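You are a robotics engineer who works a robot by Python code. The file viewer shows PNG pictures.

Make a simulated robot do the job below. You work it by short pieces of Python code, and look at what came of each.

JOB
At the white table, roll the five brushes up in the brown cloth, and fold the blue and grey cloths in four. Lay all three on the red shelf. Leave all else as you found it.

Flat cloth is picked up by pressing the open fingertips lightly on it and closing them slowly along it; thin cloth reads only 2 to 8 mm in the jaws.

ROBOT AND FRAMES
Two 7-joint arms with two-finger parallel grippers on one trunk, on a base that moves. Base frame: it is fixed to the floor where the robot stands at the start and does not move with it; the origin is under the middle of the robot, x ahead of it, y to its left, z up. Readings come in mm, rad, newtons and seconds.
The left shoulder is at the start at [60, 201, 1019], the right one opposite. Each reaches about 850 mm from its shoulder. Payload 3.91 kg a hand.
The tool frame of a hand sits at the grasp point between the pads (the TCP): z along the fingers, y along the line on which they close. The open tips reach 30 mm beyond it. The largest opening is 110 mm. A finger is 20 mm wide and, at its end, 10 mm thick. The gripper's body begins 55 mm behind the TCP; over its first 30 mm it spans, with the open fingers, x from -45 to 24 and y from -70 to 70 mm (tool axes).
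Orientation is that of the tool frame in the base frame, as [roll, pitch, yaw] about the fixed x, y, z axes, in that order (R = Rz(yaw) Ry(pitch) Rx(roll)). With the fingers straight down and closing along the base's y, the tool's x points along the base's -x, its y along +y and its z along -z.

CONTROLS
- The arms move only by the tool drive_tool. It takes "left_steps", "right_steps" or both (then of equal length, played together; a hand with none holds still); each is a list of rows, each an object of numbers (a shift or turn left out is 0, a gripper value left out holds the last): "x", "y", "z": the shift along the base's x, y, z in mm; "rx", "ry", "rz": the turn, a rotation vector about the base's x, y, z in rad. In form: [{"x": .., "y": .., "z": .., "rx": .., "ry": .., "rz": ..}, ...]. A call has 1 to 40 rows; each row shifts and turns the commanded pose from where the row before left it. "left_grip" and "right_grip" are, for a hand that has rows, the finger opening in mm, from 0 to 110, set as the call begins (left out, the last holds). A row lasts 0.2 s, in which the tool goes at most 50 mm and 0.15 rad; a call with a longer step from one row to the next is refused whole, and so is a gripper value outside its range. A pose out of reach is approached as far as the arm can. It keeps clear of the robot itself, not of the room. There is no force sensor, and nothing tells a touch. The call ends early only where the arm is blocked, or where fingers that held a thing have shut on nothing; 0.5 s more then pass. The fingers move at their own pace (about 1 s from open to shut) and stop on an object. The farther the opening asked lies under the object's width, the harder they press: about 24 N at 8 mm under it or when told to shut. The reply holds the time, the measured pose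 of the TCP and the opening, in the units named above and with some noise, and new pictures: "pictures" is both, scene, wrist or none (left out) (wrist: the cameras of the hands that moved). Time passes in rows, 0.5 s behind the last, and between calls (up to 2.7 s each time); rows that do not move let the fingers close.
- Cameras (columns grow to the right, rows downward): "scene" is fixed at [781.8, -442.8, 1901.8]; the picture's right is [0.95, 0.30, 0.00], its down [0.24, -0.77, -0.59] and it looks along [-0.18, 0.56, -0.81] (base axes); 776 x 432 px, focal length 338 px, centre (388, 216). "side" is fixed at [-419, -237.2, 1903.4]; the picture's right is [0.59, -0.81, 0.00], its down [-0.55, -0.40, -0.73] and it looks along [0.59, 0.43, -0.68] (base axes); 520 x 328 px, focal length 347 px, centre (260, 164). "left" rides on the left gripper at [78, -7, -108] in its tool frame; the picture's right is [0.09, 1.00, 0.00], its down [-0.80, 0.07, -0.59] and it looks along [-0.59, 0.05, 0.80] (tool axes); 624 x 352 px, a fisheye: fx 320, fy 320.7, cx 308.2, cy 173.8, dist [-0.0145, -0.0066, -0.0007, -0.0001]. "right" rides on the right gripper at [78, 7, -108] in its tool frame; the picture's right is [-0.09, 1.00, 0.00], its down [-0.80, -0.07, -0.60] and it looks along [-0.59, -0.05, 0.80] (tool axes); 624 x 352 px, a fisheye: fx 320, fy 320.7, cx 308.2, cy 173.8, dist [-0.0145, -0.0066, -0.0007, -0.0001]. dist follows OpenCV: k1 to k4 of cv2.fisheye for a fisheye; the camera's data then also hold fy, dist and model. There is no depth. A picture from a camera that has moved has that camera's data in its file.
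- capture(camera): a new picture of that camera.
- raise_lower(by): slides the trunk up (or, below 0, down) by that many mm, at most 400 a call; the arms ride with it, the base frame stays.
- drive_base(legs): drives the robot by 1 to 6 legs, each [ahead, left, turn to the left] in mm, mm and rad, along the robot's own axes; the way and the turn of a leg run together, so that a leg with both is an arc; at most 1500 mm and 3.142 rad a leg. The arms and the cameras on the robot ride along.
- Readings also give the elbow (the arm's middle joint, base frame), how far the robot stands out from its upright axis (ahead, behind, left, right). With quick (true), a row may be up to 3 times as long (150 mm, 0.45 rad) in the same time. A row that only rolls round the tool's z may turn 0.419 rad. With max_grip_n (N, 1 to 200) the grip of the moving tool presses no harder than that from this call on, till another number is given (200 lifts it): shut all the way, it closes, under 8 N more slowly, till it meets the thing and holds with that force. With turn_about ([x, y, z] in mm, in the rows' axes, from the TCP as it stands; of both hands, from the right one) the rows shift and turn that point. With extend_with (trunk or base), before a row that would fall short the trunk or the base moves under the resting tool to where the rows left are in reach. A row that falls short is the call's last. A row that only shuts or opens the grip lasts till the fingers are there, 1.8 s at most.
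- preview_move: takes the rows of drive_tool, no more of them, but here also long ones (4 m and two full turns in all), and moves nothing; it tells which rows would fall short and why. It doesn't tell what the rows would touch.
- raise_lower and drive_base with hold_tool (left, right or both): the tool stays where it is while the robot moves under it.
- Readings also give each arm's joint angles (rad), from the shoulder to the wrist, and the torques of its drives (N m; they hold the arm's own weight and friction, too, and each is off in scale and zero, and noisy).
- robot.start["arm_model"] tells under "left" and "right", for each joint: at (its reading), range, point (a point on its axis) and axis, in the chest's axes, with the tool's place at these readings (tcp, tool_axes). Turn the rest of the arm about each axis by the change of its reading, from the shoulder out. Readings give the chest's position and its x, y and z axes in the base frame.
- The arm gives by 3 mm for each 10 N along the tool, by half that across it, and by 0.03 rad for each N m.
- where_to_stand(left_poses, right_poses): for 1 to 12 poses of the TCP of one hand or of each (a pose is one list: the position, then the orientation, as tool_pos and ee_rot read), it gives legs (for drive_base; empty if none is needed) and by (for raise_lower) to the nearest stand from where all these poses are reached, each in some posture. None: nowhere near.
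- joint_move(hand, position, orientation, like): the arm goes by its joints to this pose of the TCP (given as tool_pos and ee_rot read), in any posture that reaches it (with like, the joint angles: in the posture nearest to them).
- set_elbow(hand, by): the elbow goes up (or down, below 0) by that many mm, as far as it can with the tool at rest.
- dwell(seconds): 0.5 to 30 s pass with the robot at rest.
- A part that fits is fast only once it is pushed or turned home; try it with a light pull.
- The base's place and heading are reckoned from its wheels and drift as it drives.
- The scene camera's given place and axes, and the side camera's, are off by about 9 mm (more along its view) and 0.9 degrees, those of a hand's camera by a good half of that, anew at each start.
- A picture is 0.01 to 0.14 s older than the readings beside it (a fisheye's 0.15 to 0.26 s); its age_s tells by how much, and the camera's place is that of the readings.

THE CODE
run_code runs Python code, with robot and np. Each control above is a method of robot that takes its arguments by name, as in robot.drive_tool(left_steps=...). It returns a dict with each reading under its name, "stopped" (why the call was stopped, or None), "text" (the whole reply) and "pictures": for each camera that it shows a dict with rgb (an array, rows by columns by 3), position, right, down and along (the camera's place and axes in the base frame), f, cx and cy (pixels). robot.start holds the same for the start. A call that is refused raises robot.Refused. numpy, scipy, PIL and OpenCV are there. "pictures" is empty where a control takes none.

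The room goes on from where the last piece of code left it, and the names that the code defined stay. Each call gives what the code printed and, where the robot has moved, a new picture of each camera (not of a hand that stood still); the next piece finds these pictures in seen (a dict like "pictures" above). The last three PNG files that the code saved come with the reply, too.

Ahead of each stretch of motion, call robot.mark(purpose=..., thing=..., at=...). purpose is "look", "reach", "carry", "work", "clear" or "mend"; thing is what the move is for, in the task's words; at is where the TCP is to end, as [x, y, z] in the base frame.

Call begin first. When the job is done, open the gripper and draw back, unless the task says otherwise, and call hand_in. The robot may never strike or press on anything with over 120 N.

Request:
begin()

```text
The code runs in /workdir/runs/start0.
t: 0.0
left_tool_pos: [509.5, 69.7, 969.1]
left_ee_rot: [3.14, 0.0, -3.14]
left_gripper_width: 110.0
left_joint angles: [-0.396, 0.682, -0.03, 1.429, -0.335, 1.182, 0.524]
left_joint torques: [-5.38, -12.42, 1.87, -5.42, -0.08, -0.03, 0.03]
left_elbow: [257.0, 214.0, 1293.0]
right_tool_pos: [480.7, -385.9, 1001.3]
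right_ee_rot: [3.14, -0.002, 3.142]
right_gripper_width: 110.0
right_joint angles: [0.218, 0.391, -0.049, 1.414, -0.335, 1.26, -0.171]
right_joint torques: [-3.55, -10.61, 1.43, -5.31, 0.01, 0.11, -0.14]
right_elbow: [186.0, -335.0, 1303.0]
trunk travel left (down, up): [-463.0, 127.0]
robot x, y, heading: [-2.4, 2.9, -0.0]
stands out: [560.0, 290.0, 290.0, 460.0]
chest position: [2.1, -0.8, 1018.6]
chest axes: [[1.0, 0.0, -0.0021], [0.0, 1.0, 0.0007], [0.0021, -0.0007, 1.0]]
at 0 s; pictures: scene, right, left, side
```

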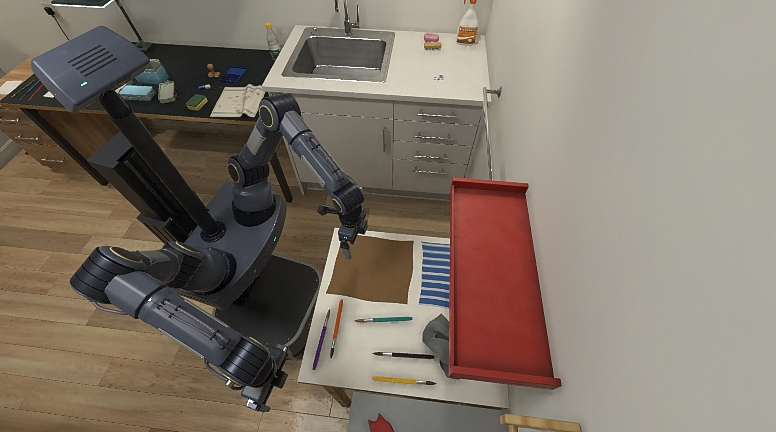

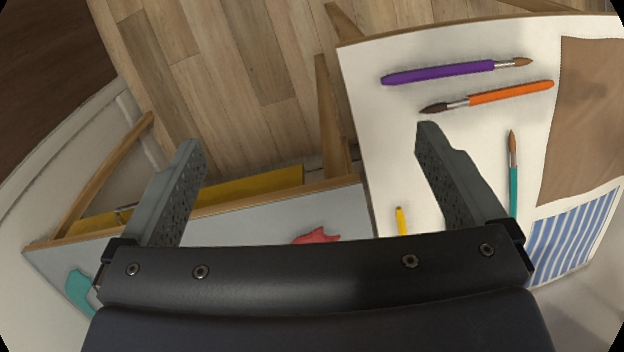

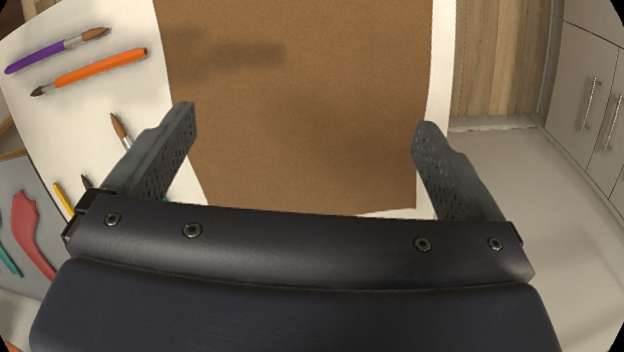

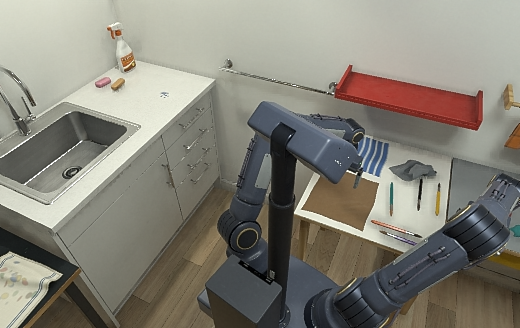

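```python
import cv2, os
from PIL import Image
print(robot.start.keys())
for k,v in robot.start['pictures'].items():
    print(k,{a:(b if a!='rgb' else b.shape) for a,b in v.items()})
print(robot.start['arm_model'])
def crop(p,box,s,name):
    im=Image.fromarray(p['rgb']).crop(box)
    im=im.resize((int(im.width*s),int(im.height*s)),Image.LANCZOS); im.save(name)
S0=robot.start['pictures']
crop(S0['scene'],(280,160,580,432),4,'a.png')
crop(S0['side'],(270,50,520,270),4,'b.png')
print(os.getcwd())
```

```text
dict_keys(['stopped', 'text', 't', 'left_tool_pos', 'left_ee_rot', 'left_gripper_width', 'left_joint angles', 'left_joint torques', 'left_elbow', 'right_tool_pos', 'right_ee_rot', 'right_gripper_width', 'right_joint angles', 'right_joint torques', 'right_elbow', 'trunk travel left (down, up)', 'robot x, y, heading', 'stands out', 'chest position', 'chest axes', 'pictures', 'arm_model'])
scene {'position': array([ 781.8, -442.8, 1901.8]), 'right': array([0.9542, 0.2991, 0.    ]), 'down': array([ 0.2416, -0.7706, -0.5897]), 'along': array([-0.1764,  0.5627, -0.8076]), 'f': 337.9, 'cx': 388.0, 'cy': 216.0, 'age_s': 0.037, 'rgb': (432, 776, 3)}
right {'position': array([ 403.1, -379.8, 1109.1]), 'right': array([0.0876, 0.9962, 0.0022]), 'down': array([ 0.8018, -0.0718,  0.5933]), 'along': array([ 0.5911, -0.0502, -0.805 ]), 'f': 320.0, 'cx': 308.2, 'cy': 173.8, 'fy': 320.7, 'dist': array([-0.0145, -0.0066, -0.0007, -0.0001]), 'model': 'fisheye', 'age_s': 0.221, 'rgb': (352, 624, 3)}
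left {'position': array([ 431.7,   62.3, 1078.9]), 'right': array([-0.0902,  0.9959,  0.003 ]), 'down': array([0.801 , 0.0707, 0.5946]), 'along': array([ 0.592 ,  0.0561, -0.804 ]), 'f': 320.0, 'cx': 308.2, 'cy': 173.8, 'fy': 320.7, 'dist': array([-0.0145, -0.0066, -0.0007, -0.0001]), 'model': 'fisheye', 'age_s': 0.193, 'rgb': (352, 624, 3)}
side {'position': array([-419. , -237.2, 1903.4]), 'right': array([ 0.5875, -0.8092,  0.    ]), 'down': array([-0.551 , -0.4   , -0.7324]), 'along': array([ 0.5927,  0.4303, -0.6809]), 'f': 346.8, 'cx': 260.0, 'cy': 164.0, 'age_s': 0.013, 'rgb': (328, 520, 3)}
{'left': {'at': [-0.39671, 0.68225, -0.03037, 1.42855, -0.33423, 1.18106, 0.52395], 'range': [[-2.25147, 2.25147], [-1.46608, 2.05949], [-2.56563, 2.56563], [0.03491, 2.6529], [-2.86234, 2.86234], [-2.00713, 2.00713], [-3.00197, 3.00197]], 'point': [[58.2, 146.9, -150.9], [57.9, 202.2, 0.2], [116.7, 206.0, 82.7], [253.8, 215.0, 275.3], [334.0, 168.9, 237.7], [504.5, 71.0, 157.8], [504.8, 71.0, 87.8]], 'axis': [[-0.002, 0.3436, 0.9391], [0.387, 0.8662, -0.3161], [-0.5798, -0.038, -0.8139], [0.365, 0.881, -0.3011], [-0.8032, 0.4615, 0.3766], [0.4992, 0.8665, 0.0029], [-0.0046, -0.0007, 1.0]], 'slides': [False, False, False, False, False, False, False], 'tcp': [505.4, 71.1, -47.2], 'tool_axes': [[-1.0, -0.0013, -0.0046], [-0.0013, 1.0, 0.0007], [0.0046, 0.0007, -1.0]]}, 'right': {'at': [0.21817, 0.39026, -0.04817, 1.41372, -0.33493, 1.2603, -0.17104], 'range': [[-2.25147, 2.25147], [-1.46608, 2.05949], [-2.56563, 2.56563], [0.03491, 2.6529], [-2.86234, 2.86234], [-2.00713, 2.00713], [-3.00197, 3.00197]], 'point': [[58.2, -145.6, -150.7], [57.9, -200.7, 0.5], [95.3, -240.6, 85.8], [182.8, -333.8, 284.9], [276.6, -350.0, 254.7], [475.8, -384.5, 190.5], [476.1, -384.5, 120.5]], 'axis':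 [[0.002, 0.3422, -0.9396], [0.2158, 0.9173, 0.3346], [0.3697, -0.3939, 0.8415], [0.2591, 0.9135, 0.3137], [0.9392, -0.1624, -0.3026], [0.1706, 0.9853, 0.0005], [0.0032, 0.0, -1.0]], 'slides': [False, False, False, False, False, False, False], 'tcp': [476.5, -384.5, -14.5], 'tool_axes': [[-1.0, 0.0004, -0.0032], [0.0004, 1.0, 0.0], [0.0032, 0.0, -1.0]]}}
/workdir/runs/start0
at 0 s; pictures: a.png, b.png
```

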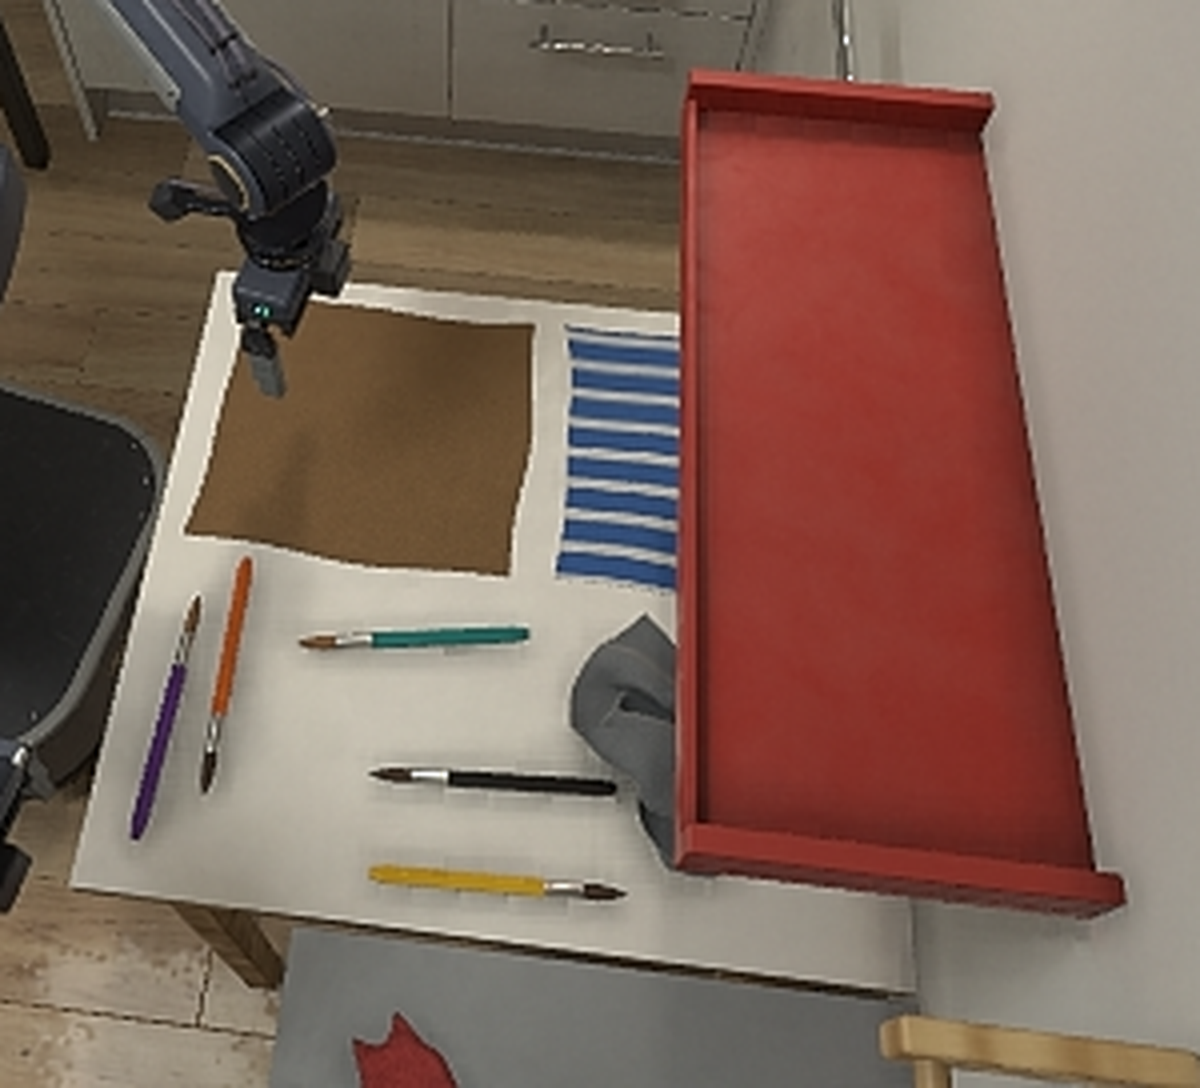

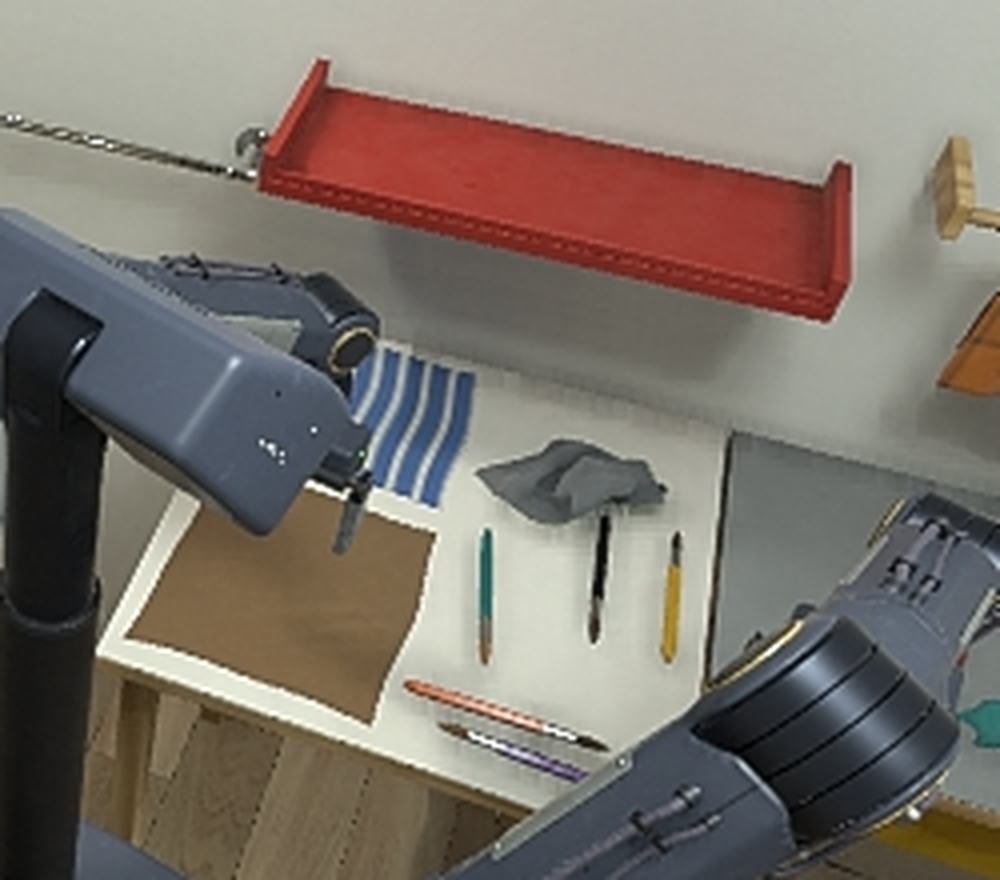

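```python
def camR(c): return np.array([c['right'],c['down'],c['along']],float)
def ray(c,u,v):
    if c.get('model')=='fisheye':
        x=(u-c['cx'])/c['f']; y=(v-c['cy'])/c['fy']; td=np.hypot(x,y); k=c['dist']; t=td
        for _ in range(20):
            t=td/(1+k[0]*t**2+k[1]*t**4+k[2]*t**6+k[3]*t**8)
        d=np.array([x/td*np.sin(t),y/td*np.sin(t),np.cos(t)]) if td>1e-9 else np.array([0,0,1.])
    else:
        d=np.array([(u-c['cx'])/c['f'],(v-c['cy'])/c['f'],1.])
    d=camR(c).T@d
    return d/np.linalg.norm(d)
def proj(c,P):
    P=np.asarray(P,float); q=(P-c['position'])@camR(c).T
    if c.get('model')=='fisheye':
        r=np.hypot(q[...,0],q[...,1])+1e-12; t=np.arctan2(r,q[...,2]); k=c['dist']
        td=t*(1+k[0]*t**2+k[1]*t**4+k[2]*t**6+k[3]*t**8)
        return np.stack([c['cx']+c['f']*td*q[...,0]/r,c['cy']+c['fy']*td*q[...,1]/r],-1)
    return np.stack([c['cx']+c['f']*q[...,0]/q[...,2],c['cy']+c['f']*q[...,1]/q[...,2]],-1)
def onz(c,u,v,z):
    d=ray(c,u,v); return c['position']+d*(z-c['position'][2])/d[2]
def tri(obs):
    A=np.zeros((3,3)); b=np.zeros(3)
    for c,u,v in obs:
        d=ray(c,u,v); M=np.eye(3)-np.outer(d,d); A+=M; b+=M@c['position']
    P=np.linalg.solve(A,b)
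    return P,[round(float(np.linalg.norm(np.cross(P-c['position'],ray(c,u,v)))),1) for c,u,v in obs]
np.set_printoptions(precision=1,suppress=True)
sc,sd,L,Rr=S0['scene'],S0['side'],S0['left'],S0['right']
A=lambda u,v:(sc,280+u/4-.5,160+v/4-.5)
B=lambda u,v:(sd,270+u/4-.5,50+v/4-.5)
pts={'orange end':[A(246,558),B(405,684),(L,147,51),(Rr,553,84)],
'orange tip':[A(205,795),B(610,748),(L,30,95),(Rr,418,112)],
'purple tip':[A(198,594),B(438,727),(L,110,30),(Rr,534,61)],
'purple end':[A(135,838),(L,5,71),(Rr,381,80)],
'teal tip':[A(299,643),B(485,665),(L,111,112),(Rr,511,128)],
'teal end':[A(529,634),B(487,530)],
'yellow end':[A(370,873),B(668,662),(Rr,399,207)],
'yellow tip':[A(628,893),B(677,532)],
'black tip':[A(368,773),B(594,643)],
'brown near right':[A(186,533),B(373,724),(Rr,561,36)],
'brown far right':[A(509,575),B(437,533),(Rr,536,207)],
'table near right':[A(72,885),(Rr,336,47)],
'table near left':[A(219,272),B(97,652)],
'table far right':[A(915,995),B(727,430)],
'shelf L front top':[A(690,72),B(262,150)],
'shelf L back top':[A(993,95),B(322,59)],
'shelf R back top':[A(1120,875),B(843,162)],
'shelf R front top':[A(682,825),B(835,277)],
'shelf floor L back':[A(982,135),B(328,88)],
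}
for k,o in pts.items(): print(k,*tri(o))
crop(L,(0,0,624,352),2,'a.png');crop(Rr,(312,0,624,352),3,'b.png')
```

```text
orange end [507.4 -82.4 818.4] [18.0, 13.1, 8.8, 13.5]
orange tip [ 546.  -266.5  818.6] [17.0, 14.8, 10.8, 10.6]
purple tip [ 481.5 -123.9  817.1] [19.2, 15.4, 8.6, 11.0]
purple end [ 506.4 -304.5  814. ] [12.3, 3.1, 13.8]
teal tip [ 572.3 -136.9  817.6] [17.5, 15.2, 9.7, 11.8]
teal end [741.4 -76.6 847.1] [9.1, 9.1]
yellow end [ 676.9 -282.8  830.8] [16.4, 10.2, 10.2]
yellow tip [ 856.1 -238.1  847.7] [11.5, 11.5]
black tip [ 653.7 -215.4  846.1] [10.9, 10.9]
brown near right [449.4 -80.2 819.3] [19.9, 7.7, 14.3]
brown far right [719.  -34.1 821.5] [18.8, 9.0, 15.2]
table near right [ 473.7 -349.4  829.1] [11.3, 11.3]
table near left [368.7 177.2 833. ] [9.9, 9.9]
table far right [1056.6 -240.1  847.7] [10.0, 10.0]
shelf L front top [ 759.   245.1 1179.5] [1.4, 1.4]
shelf L back top [ 966.8  279.3 1185. ] [3.5, 3.5]
shelf R back top [1054.6 -227.4 1193.4] [8.1, 8.1]
shelf R front top [ 851.3 -264.3 1186.7] [6.1, 6.1]
shelf floor L back [ 969.6  268.  1153.4] [4.7, 4.7]
at 0 s; pictures: a.png, b.png
```

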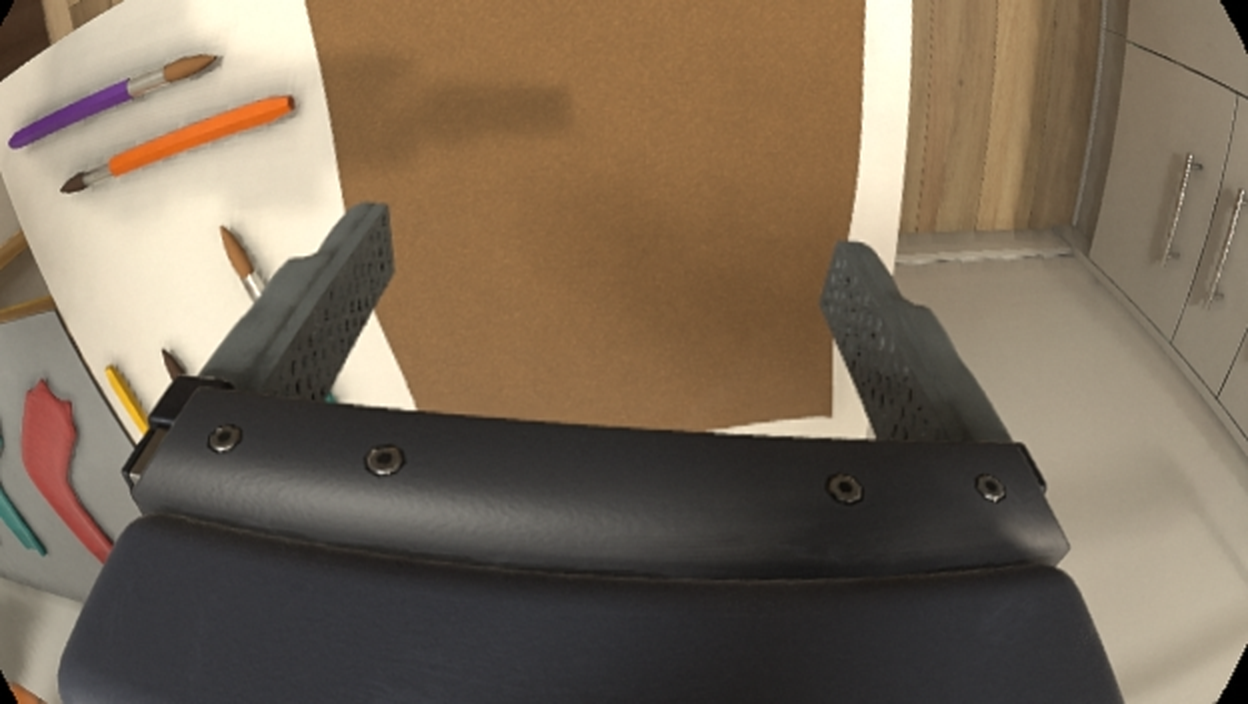

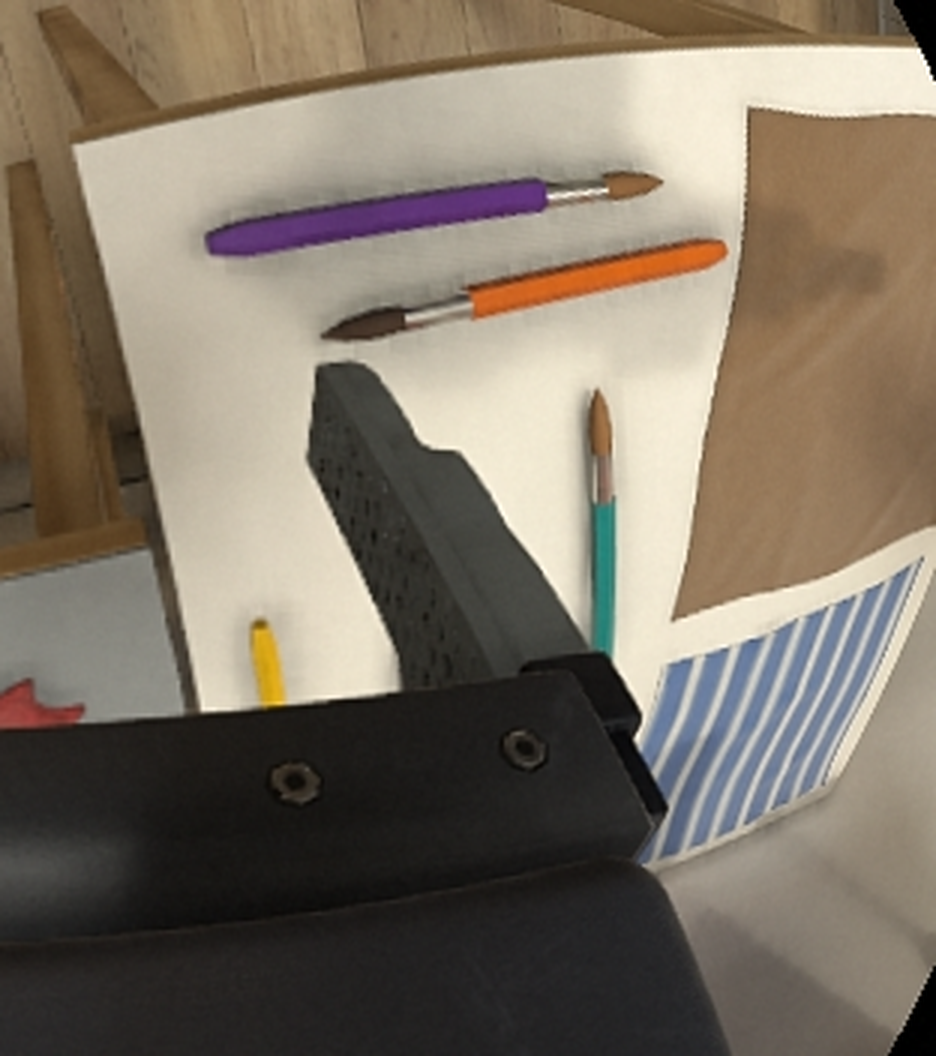

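```python
import time
def cap(name,n=1):
    acc=None
    for i in range(n):
        r=robot.capture(camera=name); p=r['pictures'][name]
        acc=p['rgb'].astype(float) if acc is None else acc+p['rgb']
    p=dict(p); p['rgb']=(acc/n+.5).astype(np.uint8); p['name']=name; p['r']={k:v for k,v in r.items() if k!='pictures'}
    return p
t0=time.time()
C0={k:cap(k,4) for k in ['scene','side','left','right']}
print(time.time()-t0, C0['right']['r'])
from PIL import ImageDraw
def zoom(p,box,s,name,grid=10,marks=()):
    x0,y0,x1,y1=box
    M=np.array([[1/s,0,x0],[0,1/s,y0]])
    im=cv2.warpAffine(p['rgb'],M,(int((x1-x0)*s),int((y1-y0)*s)),flags=cv2.INTER_CUBIC|cv2.WARP_INVERSE_MAP)
    im=Image.fromarray(im); d=ImageDraw.Draw(im)
    if grid:
        for x in range(int(np.ceil(x0/grid))*grid,int(x1),grid):
            d.line([((x-x0)*s,0),((x-x0)*s,6)],fill=(255,255,0)); d.text(((x-x0)*s+2,6),str(x),fill=(255,255,0))
        for y in range(int(np.ceil(y0/grid))*grid,int(y1),grid):
            d.line([(0,(y-y0)*s),(6,(y-y0)*s)],fill=(255,255,0)); d.text((8,(y-y0)*s-5),str(y),fill=(255,255,0))
    for m in marks:
        u,v=(m[0]-x0)*s,(m[1]-y0)*s
        d.ellipse([u-3,v-3,u+3,v+3],outline=(0,255,0))
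    im.save(name)
zoom(C0['scene'],(230,220,470,420),5,'a.png',20)
zoom(C0['side'],(280,120,480,260),6,'b.png',20)
zoom(C0['right'],(324,0,624,300),4,'c.png',20)
```

```text
5.69612193107605 {'stopped': None, 'text': 'taken', 'taken': ''}
at 0 s; pictures: a.png, b.png, c.png
```

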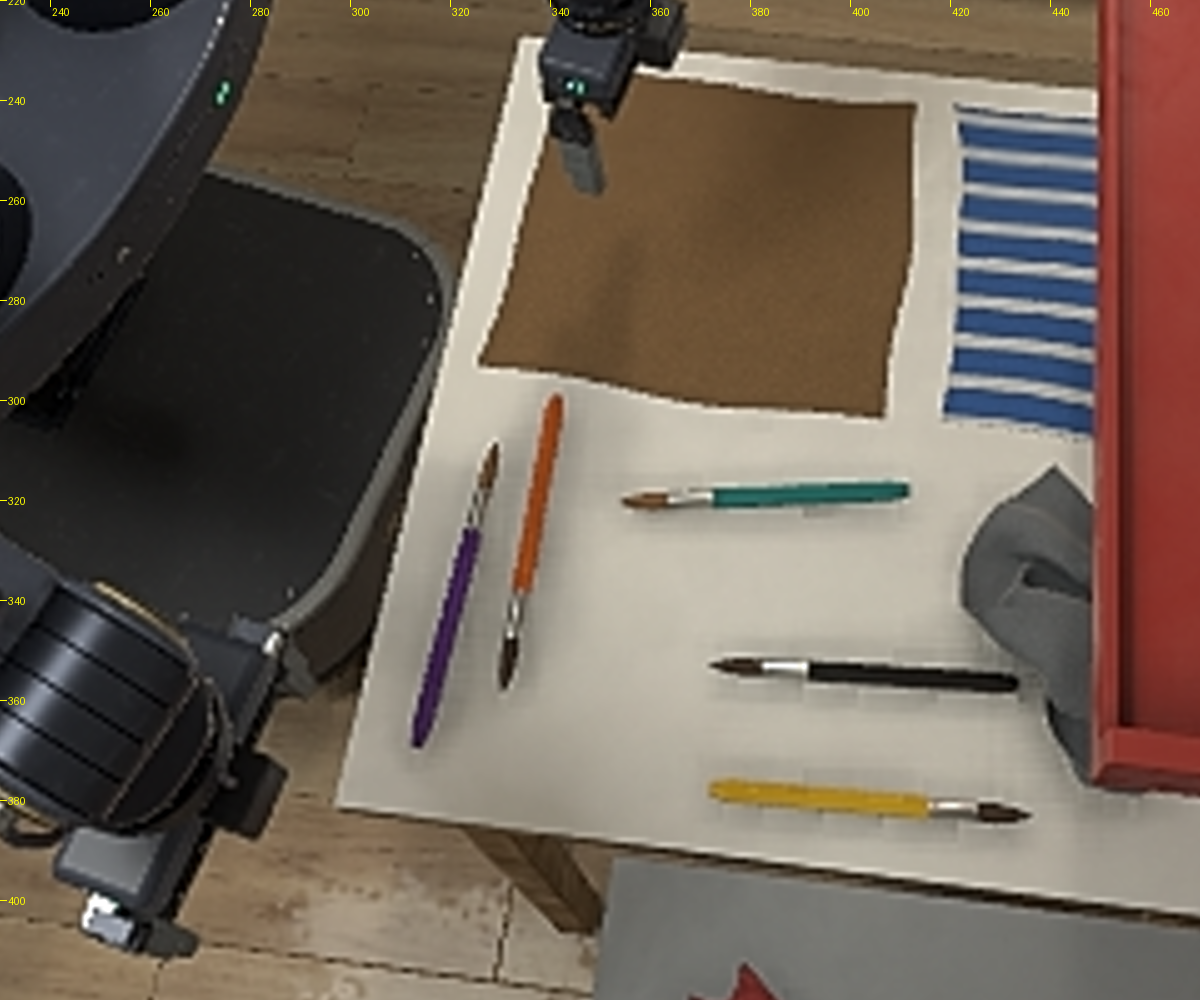

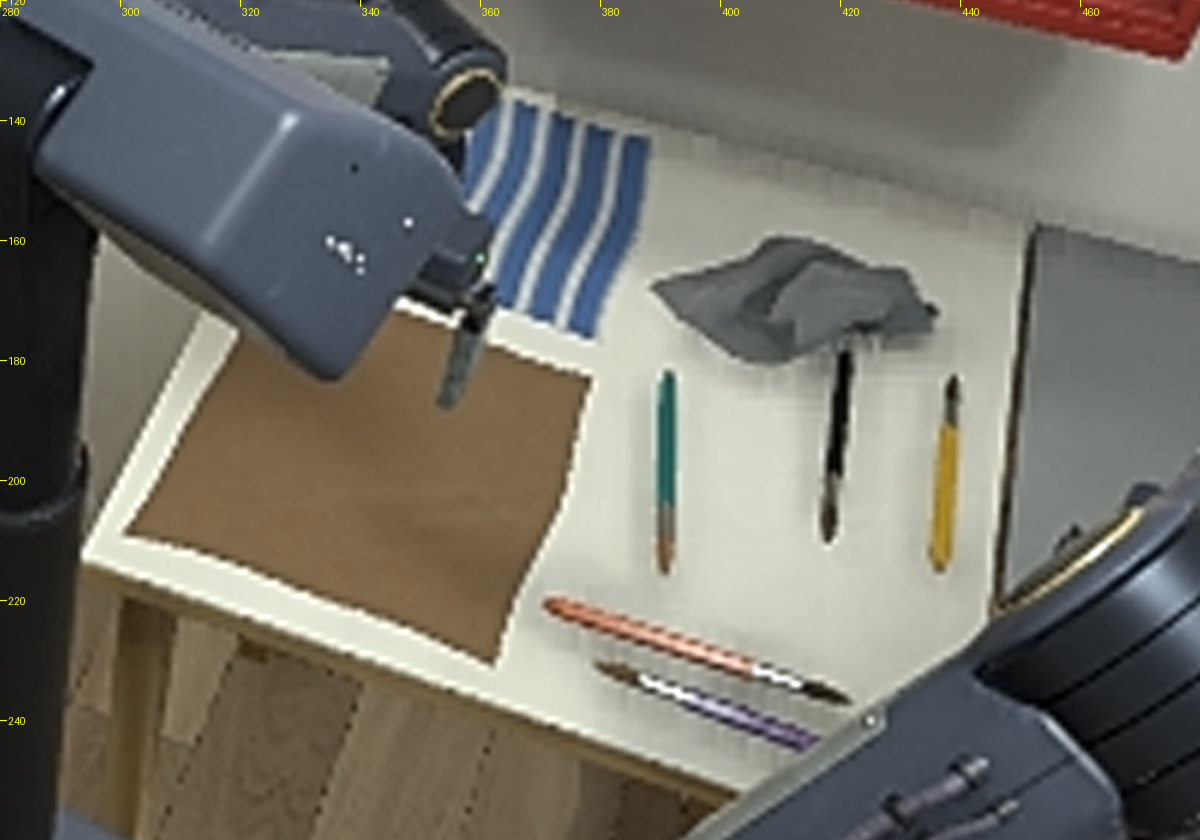

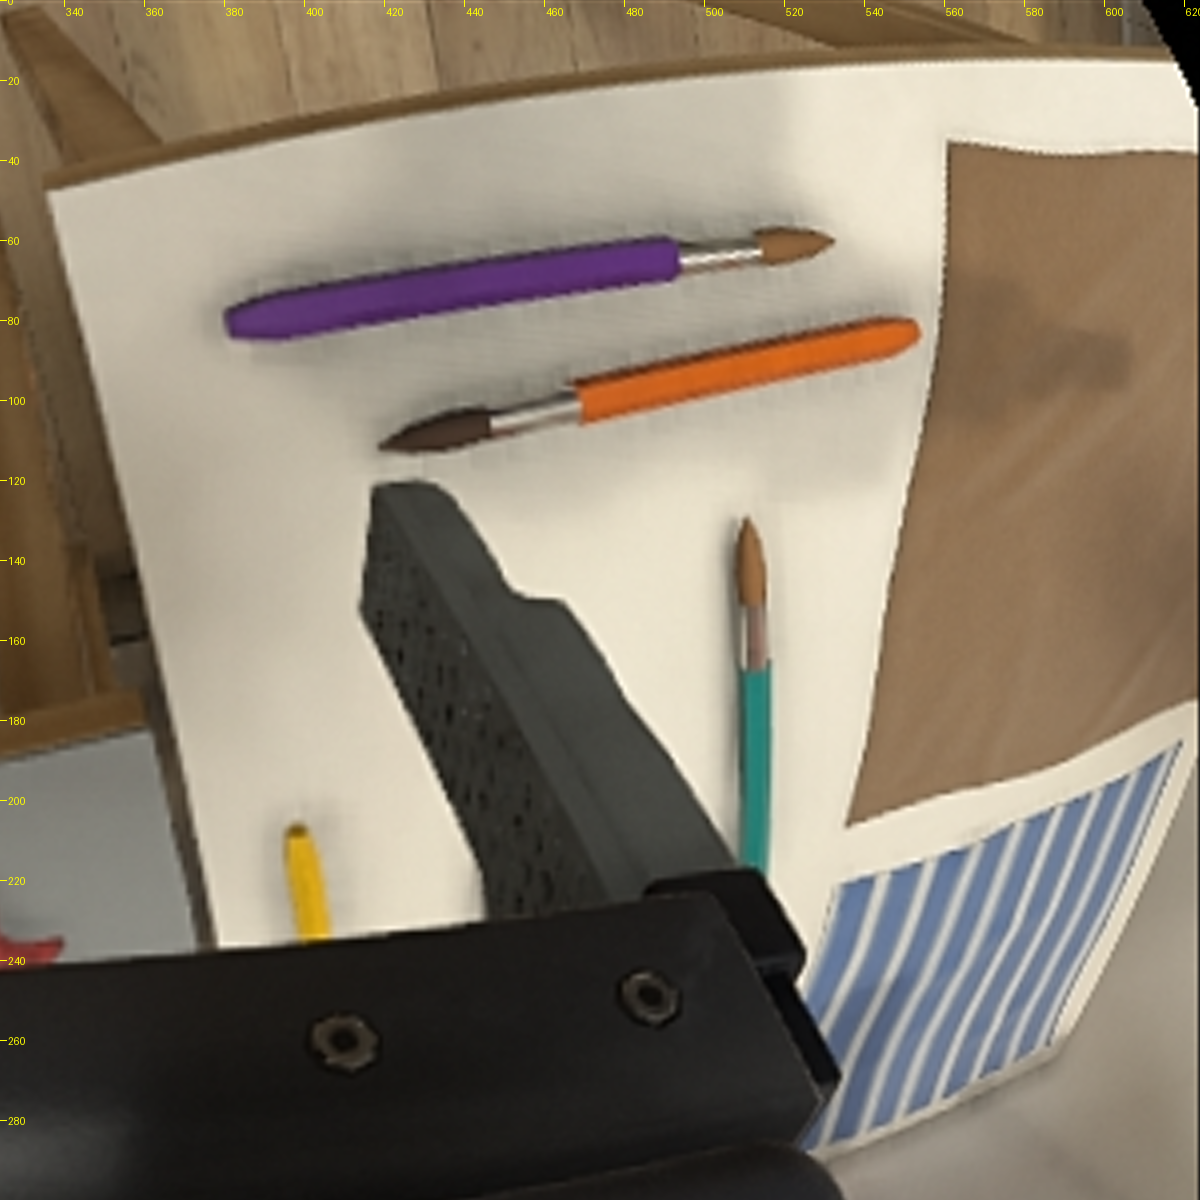

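```python
zoom(C0['left'],(0,0,240,240),5,'a.png',20)
zoom(C0['scene'],(420,160,600,432),4,'b.png',20)
zoom(C0['side'],(320,50,500,170),7,'c.png',20)
```

```text
at 0 s; pictures: a.png, b.png, c.png
```

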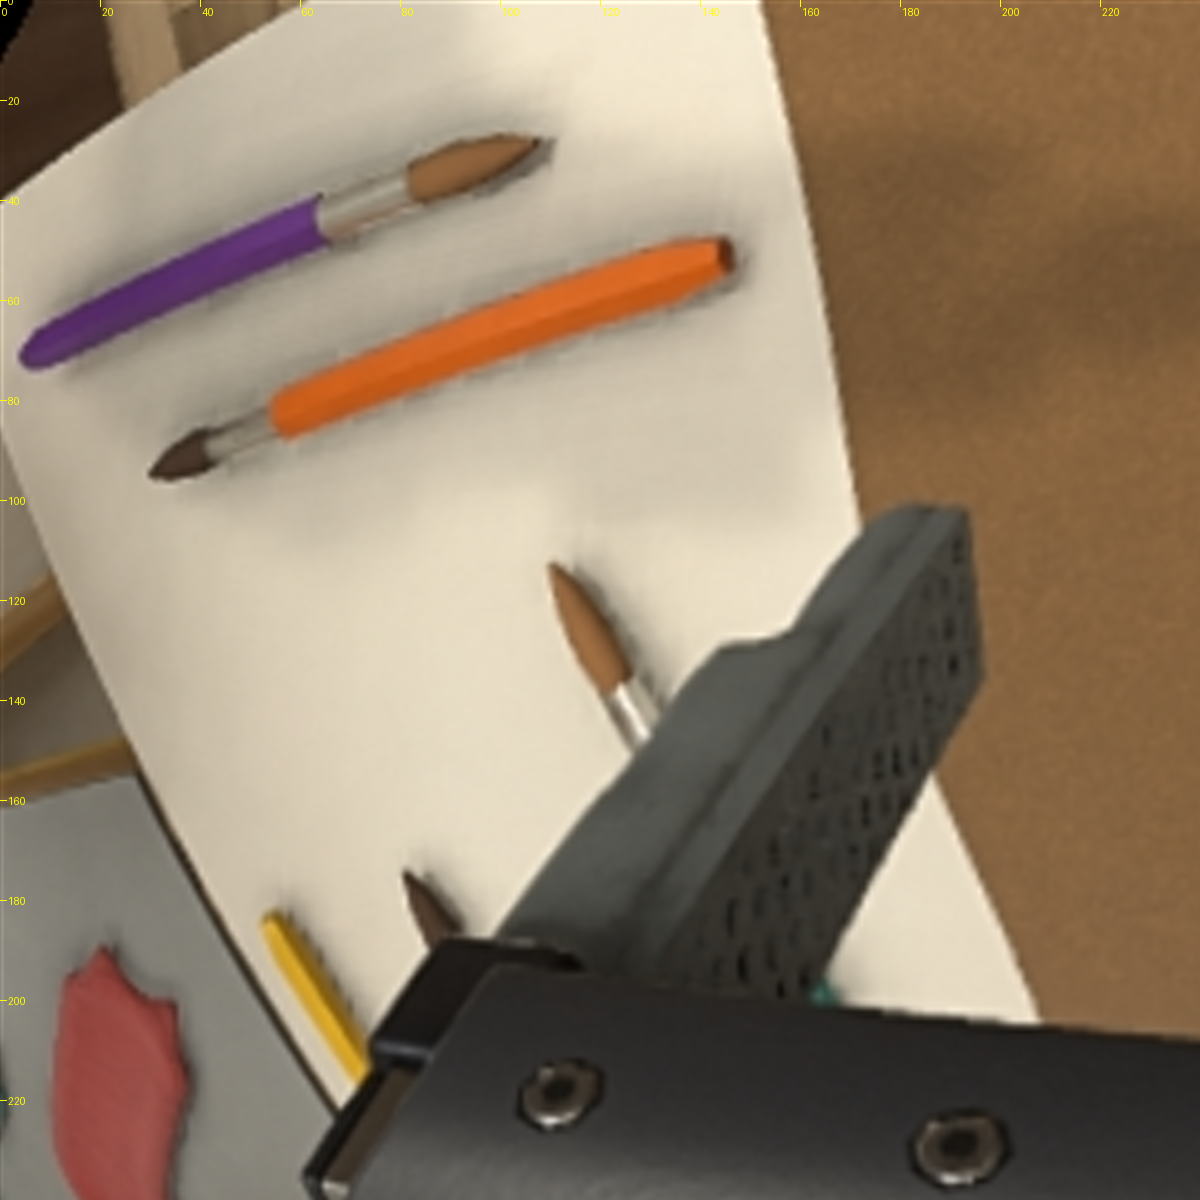

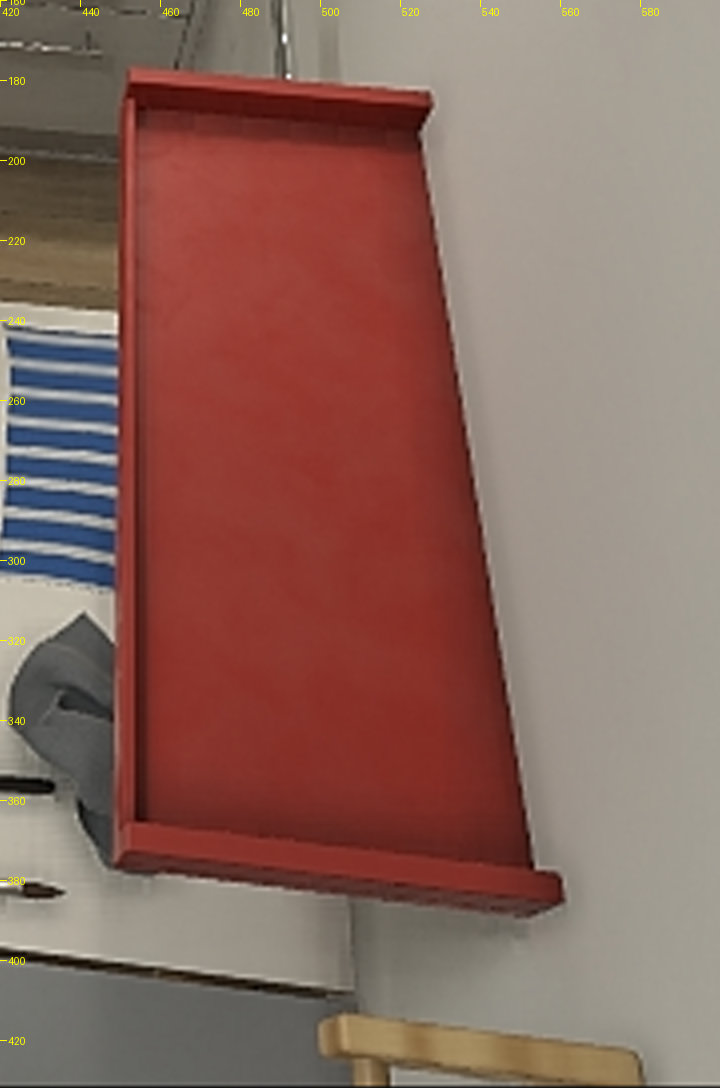

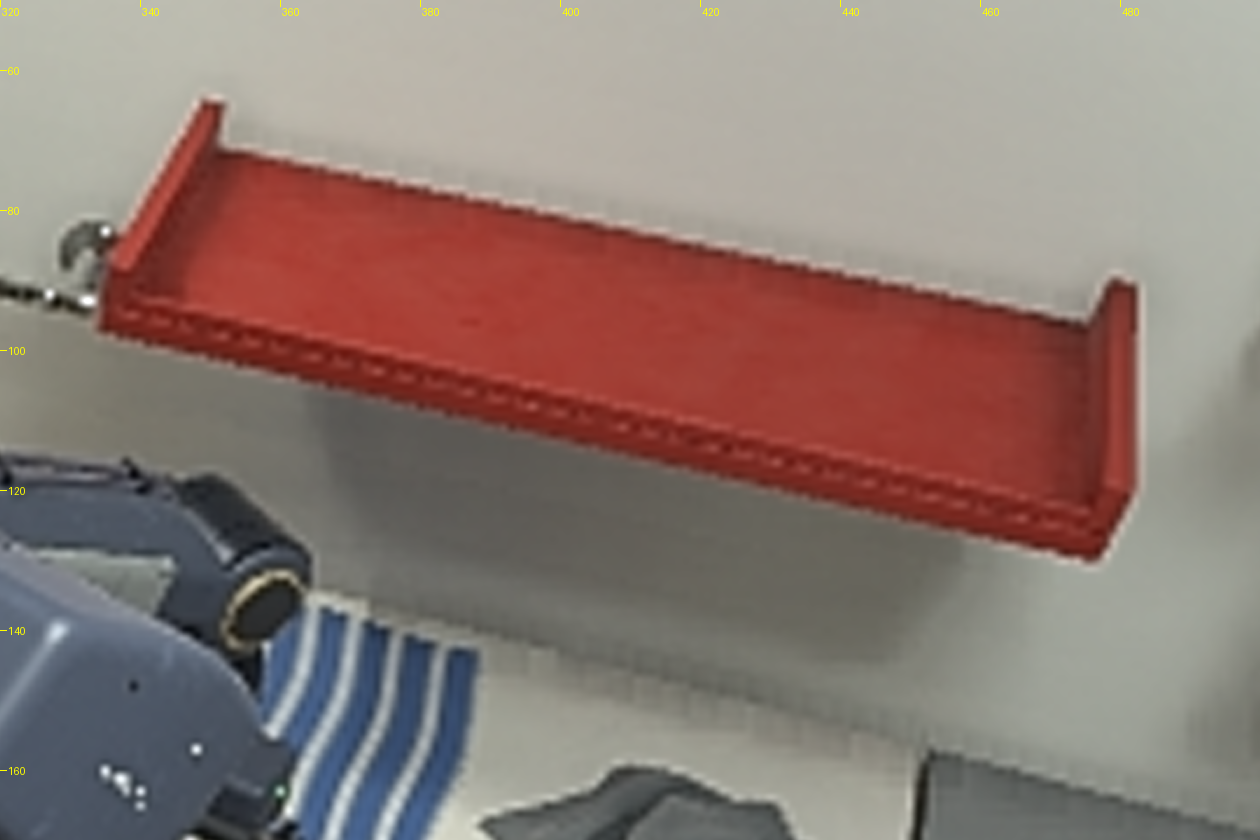

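```python
from scipy.spatial.transform import Rotation as Rot
from scipy.optimize import least_squares
def RPY(r): return Rot.from_euler('xyz',r).as_matrix()
st=robot.start
a=lambda u,v:('scene',230+u/5,220+v/5); b=lambda u,v:('side',280+u/6,120+v/6)
r_=lambda u,v:('right',324+u/4,v/4); l_=lambda u,v:('left',u/5,v/5)
a2=lambda u,v:('scene',420+u/4,160+v/4); b2=lambda u,v:('side',320+u/7,50+v/7)
# name:(height above table or None, obs)
LM={'tNL':(0,[a(519,37),b(80,556)]),'tNR':(0,[a(336,806),r_(46,192)]),'tFR':(0,[b(1033,224),a2(355,992)]),
'brNR':(2,[a(478,365),b(495,667),r_(948,141)]),'brFR':(2,[a(886,418),b(592,378),r_(846,828)]),'brFL':(2,[a(917,103),('left',415.3,207.7)]),
'blNL':(2,[a(953,103),r_(1183,738)]),'blNR':(2,[a(943,415),b(594,339),r_(836,886)]),
'oE':(7,[a(557,394),b(543,603),r_(918,331),l_(725,255)]),'oT':(7,[a(504,690),b(853,701),r_(378,446),l_(148,474)]),'oF':(7,[a(521,592),b(752,670),r_(578,403),l_(280,412)]),
'pT':(7,[a(497,442),b(594,664),r_(836,241),l_(545,143)]),'pE':(7,[a(417,746),r_(227,322),l_(24,356)]),'pF':(7,[a(472,529),r_(678,258),l_(322,220)]),
'tT':(7,[a(621,502),b(665,576),r_(748,515),l_(551,562)]),'tE':(7,[a(910,490),b(669,371)]),'tF':(7,[a(713,498),b(667,508),r_(756,666)]),
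'kT':(7,[a(708,665),b(828,544),l_(405,870)]),'kF':(7,[a(808,670),b(838,474)]),
'yE':(7,[a(710,789),b(939,571),r_(296,830),l_(270,918)]),'yT':(7,[a(1033,815),b(954,373)]),'yF':(7,[a(928,806),b(950,425)]),
'gC':(3,[a(1056,465),b(651,287)]),
'sLF':(None,[a2(130,68),b2(108,265)]),'sLB':(None,[a2(430,92),b2(202,99)]),'sRB':(None,[a2(560,872),b2(1117,281)]),'sRF':(None,[a2(121,821),b2(1106,484)]),
}
def adj(c,x):
    c=dict(c); Q=Rot.from_rotvec(x[3:6]).as_matrix()   # offsets in the camera's own axes
    M=camR(c); M=M/np.linalg.norm(M,axis=1)[:,None]; c['position']=np.array(c['position'])+M.T@x[:3]; M2=(M.T@Q).T
    c['right'],c['down'],c['along']=M2; return c
names=['scene','side','left','right']; keys=list(LM)
TL=(np.array(st['left_tool_pos']),RPY(st['left_ee_rot'])); TR=(np.array(st['right_tool_pos']),RPY(st['right_ee_rot']))
fix=[(TL,[0,-62,29],a(595,192),1.),(TL,[0,-62,29],b(446,408),1.),(TR,[0,-62,29],a(195,945),1.5)]
def res(x):
    cams={n:adj(S0[n],x[6*i:6*i+6]) for i,n in enumerate(names)}; h=x[24]; out=[]
    for i,n in enumerate(names):
        s=1 if i<2 else .55
        out+=list(x[6*i:6*i+3]/(s*np.array([5,5,9])))+list(x[6*i+3:6*i+6]/(s*0.01))
    for j,k in enumerate(keys):
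        P=x[25+3*j:28+3*j]; hh,ob=LM[k]
        if hh is not None: out.append((P[2]-h-hh)/1.)
        for n,u,v in ob: out+=list((proj(cams[n],P)-[u,v])/.5)
    for T,p,(n,u,v),s in fix: out+=list((proj(cams[n],T[0]+T[1]@np.array(p,float))-[u,v])/s)
    zs=[x[25+3*keys.index(k)+2] for k in ['sLF','sLB','sRB','sRF']]
    out+=list((np.array(zs)-np.mean(zs))/1.)
    return np.array(out)
x0=np.r_[np.zeros(24),815,np.concatenate([tri([(S0[n],u,v) for n,u,v in LM[k][1]])[0] for k in keys])]
sol=least_squares(res,x0,x_scale='jac'); X=sol.x
cov=np.linalg.inv(sol.jac.T@sol.jac)
print('cost',sol.cost*2,len(sol.fun)-len(X),'h',X[24],np.sqrt(cov[24,24]))
CAL={n:X[6*i:6*i+6] for i,n in enumerate(names)}
for n in names: print(n,CAL[n][:3],np.degrees(CAL[n][3:]).round(2))
PT={k:X[25+3*j:28+3*j] for j,k in enumerate(keys)}
for k in keys: print(k,PT[k])
for n,T in (('left',TL),('right',TR)):
    for p in ([10,-55,30],[-10,-55,30],[10,55,30],[-10,55,30]):
        print(n,p,proj(S0[n],T[0]+T[1]@np.array(p,float)),proj(adj(S0[n],CAL[n]),T[0]+T[1]@np.array(p,float)))
zoom(C0['left'],(160,80,460,200),4,'a.png',20);zoom(C0['right'],(160,100,460,220),4,'b.png',20)
```

```text
cost 60.38309365377484 97 h 804.6626921966564 2.9051082675016193
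scene [ 0.5  2.  -8.3] [-0.8  0.1 -0. ]
side [2.  1.3 9.1] [-0.2 -0.5  0.3]
left [-0.5  2.9 -2.9] [-0.3 -0.3  0. ]
right [-0.9 -3.1 -7.8] [0.  0.5 0. ]
tNL [367.4 182.2 804.8]
tNR [ 474.1 -357.2  804.6]
tFR [1080.9 -241.2  804.6]
brNR [444.7 -78.6 806.3]
brFR [722.3 -30.2 806.5]
brFL [678.6 215.2 806.6]
blNL [704.5 223.4 806.4]
blNR [758.8 -17.6 806.1]
oE [505.9 -83.8 812.2]
oT [ 545.5 -269.6  811.1]
oF [ 532.5 -210.8  812.6]
pT [ 480.5 -124.9  810.5]
pE [ 508.4 -313.4  811.4]
pF [ 488.9 -184.9  813.5]
tT [ 571.7 -138.9  811.5]
tE [751.5 -74.2 811.8]
tF [ 629.9 -117.9  812. ]
kT [ 661.  -216.2  811.2]
kF [ 721.2 -202.1  812.2]
yE [ 684.  -282.3  811.1]
yT [ 870.2 -239.6  811.6]
yF [ 811.1 -252.8  812.2]
gC [838.2 -28.6 807.4]
sLF [ 766.4  253.5 1154.9]
sLB [ 981.1  296.5 1155. ]
sRB [1081.  -221.8 1155.2]
sRF [ 863.2 -263.4 1155.1]
left [10, -55, 30] [199.5 108.8] [204.1 102.7]
left [-10, -55, 30] [202.7 143.1] [207.  136.6]
left [10, 55, 30] [416.9 126. ] [417.3 119.6]
left [-10, 55, 30] [407.4 158.3] [408.2 151.6]
right [10, -55, 30] [199.  127.7] [202.7 135.6]
right [-10, -55, 30] [208.6 160.3] [211.8 166.5]
right [10, 55, 30] [418.9 110.4] [413.3 119.3]
right [-10, 55, 30] [415.6 144.9] [410.  151.9]
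at 0 s; pictures: a.png, b.png
```

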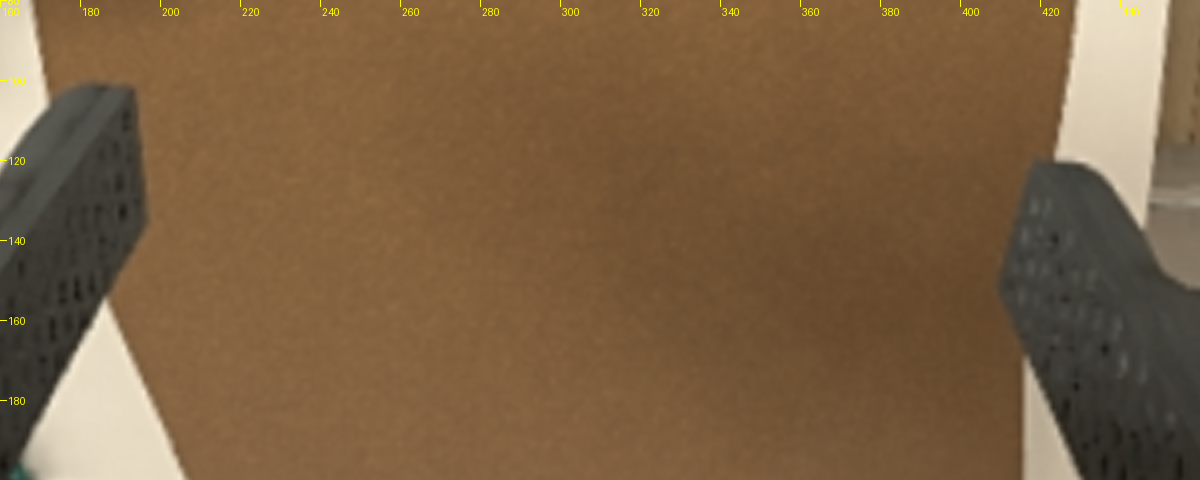

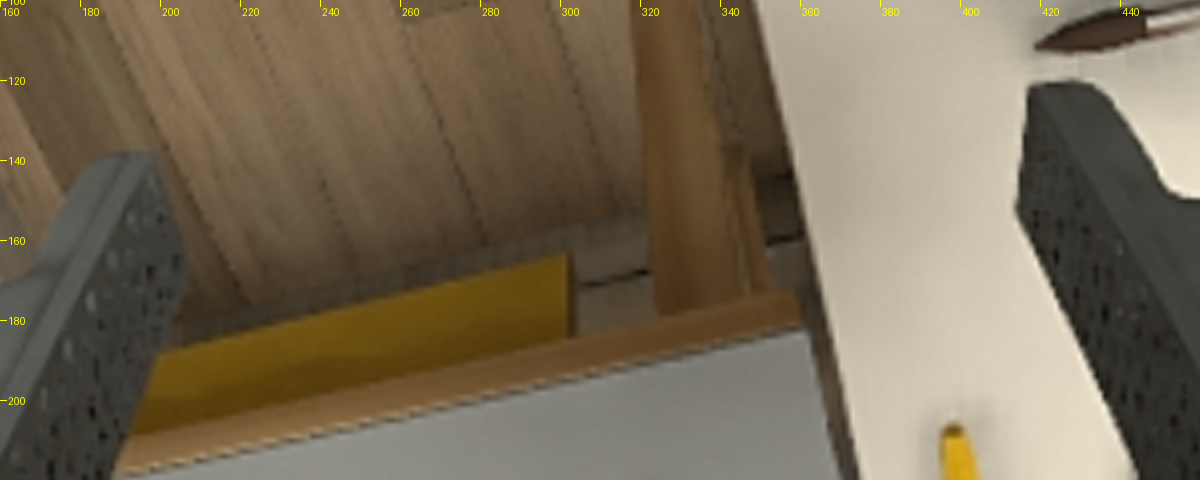

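```python
FP=([10,-55,30],[-10,-55,30],[10,55,30],[-10,55,30])
fix=fix[:3]
for p,uv in zip(FP,[(193.5,101.5),(196.8,135.5),(417.7,120.2),(409.5,151.5)]): fix.append((TL,p,('left',)+uv,1.2))
for p,uv in zip(FP,[(199,138.3),(208,169),(417.2,121.5),(414,152.3)]): fix.append((TR,p,('right',)+uv,1.2))
sol=least_squares(res,X,x_scale='jac'); X=sol.x
cov=np.linalg.inv(sol.jac.T@sol.jac)
print('cost',sol.cost*2,len(sol.fun)-len(X),'h',X[24],np.sqrt(cov[24,24]))
CAL={n:X[6*i:6*i+6] for i,n in enumerate(names)}
for n in names: print(n,CAL[n][:3],np.degrees(CAL[n][3:]).round(2))
PT={k:X[25+3*j:28+3*j] for j,k in enumerate(keys)}
print(sol.fun[-26:])
e1=PT['tFR']-PT['tNR']; e2=PT['tNL']-PT['tNR']
print(np.arctan2(e1[1],e1[0]),np.arctan2(e2[1],e2[0])-np.pi/2,np.linalg.norm(e1),np.linalg.norm(e2))
YAW=0.5*(np.arctan2(e1[1],e1[0])+np.arctan2(e2[1],e2[0])-np.pi/2)
RT=Rot.from_euler('z',YAW).as_matrix(); OT=PT['tNR'].copy(); OT[2]=X[24]
def T2B(p): return np.asarray(p,float)@RT.T+OT      # table frame: u depth, v to the left, w up
def B2T(p): return (np.asarray(p,float)-OT)@RT
for k in keys: print(k,PT[k],B2T(PT[k]))
def cal(p,name): 
    q=adj(p,CAL[name]); q['name']=name; return q
def ortho(c,name=None,box=(-30,650,-30,580),w=2,s=1.6,grid=50,marks=()):
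    u0,u1,v0,v1=box
    vv,uu=np.meshgrid(np.arange(v1,v0,-1/s),np.arange(u1,u0,-1/s))
    P=T2B(np.stack([uu,vv,np.full_like(uu,w)],-1)); uv=proj(c,P).astype(np.float32)
    im=cv2.remap(c['rgb'],uv[...,0],uv[...,1],cv2.INTER_CUBIC)
    if c.get('model')!='fisheye': im[((P-c['position'])@c['along'])<=0]=0
    im=Image.fromarray(im); d=ImageDraw.Draw(im,'RGBA')
    if grid:
        for u in range(int(np.ceil(u0/grid))*grid,int(u1),grid):
            y=(u1-u)*s; d.line([(0,y),(im.width,y)],fill=(0,255,255,60)); d.text((2,y-11),'u%d'%u,fill=(255,0,255))
        for v in range(int(np.ceil(v0/grid))*grid,int(v1),grid):
            x=(v1-v)*s; d.line([(x,0),(x,im.height)],fill=(0,255,255,60)); d.text((x+2,2),'v%d'%v,fill=(255,0,255))
    for m in marks:
        x,y=(v1-m[1])*s,(u1-m[0])*s; d.ellipse([x-4,y-4,x+4,y+4],outline=(0,255,0))
    if name: im.save(name)
    return im
ortho(cal(C0['scene'],'scene'),'a.png');ortho(cal(C0['side'],'side'),'b.png');ortho(cal(C0['right'],'right'),'c.png')
```

```text
cost 80.70493063945763 113 h 796.9712626082435 1.2535042361620887
scene [ 0.5  2.  -8.5] [-0.9  0.3 -0.1]
side [1.  1.7 7.7] [-0.3 -0.5  0.4]
left [2.5 2.3 4.9] [-0.2 -0.5  0.1]
right [-0.8 -4.7 -1.8] [0.  0.5 0.1]
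[-1.8 -0.6  1.3 -1.1 -1.9 -0.5  0.6  0.   0.8  1.2  0.1 -1.4 -1.   0.5
 -0.1 -0.7  0.4  0.2 -0.  -1.  -0.3  1.4 -0.1 -0.   0.   0.1]
0.18802047828185547 0.1935357463241485 622.0874515588199 553.1459655159474
tNL [370.5 185.8 797.1] [ -1.5 553.1   0.1]
tNR [ 476.9 -357.   796.9] [ 0.   0.  -0.1]
tFR [1088.  -240.8  796.8] [622.1  -1.7  -0.1]
brNR [447.8 -76.6 798.7] [ 24.6 280.8   1.7]
brFR [727.1 -28.2 798.8] [308.1 275.4   1.9]
brFL [683.  217.9 798.8] [311.4 525.4   1.8]
blNL [709.6 227.1 798.8] [339.3 529.4   1.8]
blNR [764.  -15.5 798.4] [346.6 280.9   1.5]
oE [509.4 -81.9 804.5] [ 84.1 264.    7.6]
oT [ 548.9 -269.   803.4] [87.4 72.8  6.4]
oF [ 536.  -209.8  804.9] [ 85.9 133.3   7.9]
pT [ 483.8 -123.2  802.8] [ 51.1 228.3   5.8]
pE [ 511.6 -313.   803.8] [42.4 36.7  6.8]
pF [ 492.2 -183.7  805.7] [ 47.9 167.3   8.8]
tT [ 575.5 -137.4  803.7] [138.4 197.    6.8]
tE [756.3 -72.4 804.2] [328.3 226.5   7.2]
tF [ 634.1 -116.4  804.4] [200.  206.5   7.4]
kT [ 665.1 -215.2  803.6] [211.7 103.5   6.6]
kF [ 725.6 -201.2  804.6] [273.8 105.8   7.6]
yE [ 688.2 -281.9  803.4] [221.7  33.7   6.4]
yT [ 875.6 -239.   803.9] [413.8  40.3   7. ]
yF [ 816.  -252.3  804.5] [352.8  38.5   7.5]
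gC [843.7 -26.5 799.7] [422.9 254.9   2.8]
sLF [ 770.5  256.6 1150.5] [404.6 546.8 353.5]
sLB [ 986.6  300.1 1150.6] [625.1 548.6 353.7]
sRB [1086.6 -221.3 1150.7] [624.3  17.7 353.7]
sRF [ 867.  -263.1 1150.8] [400.9  18.3 353.8]
at 0 s; pictures: a.png, b.png, c.png
```

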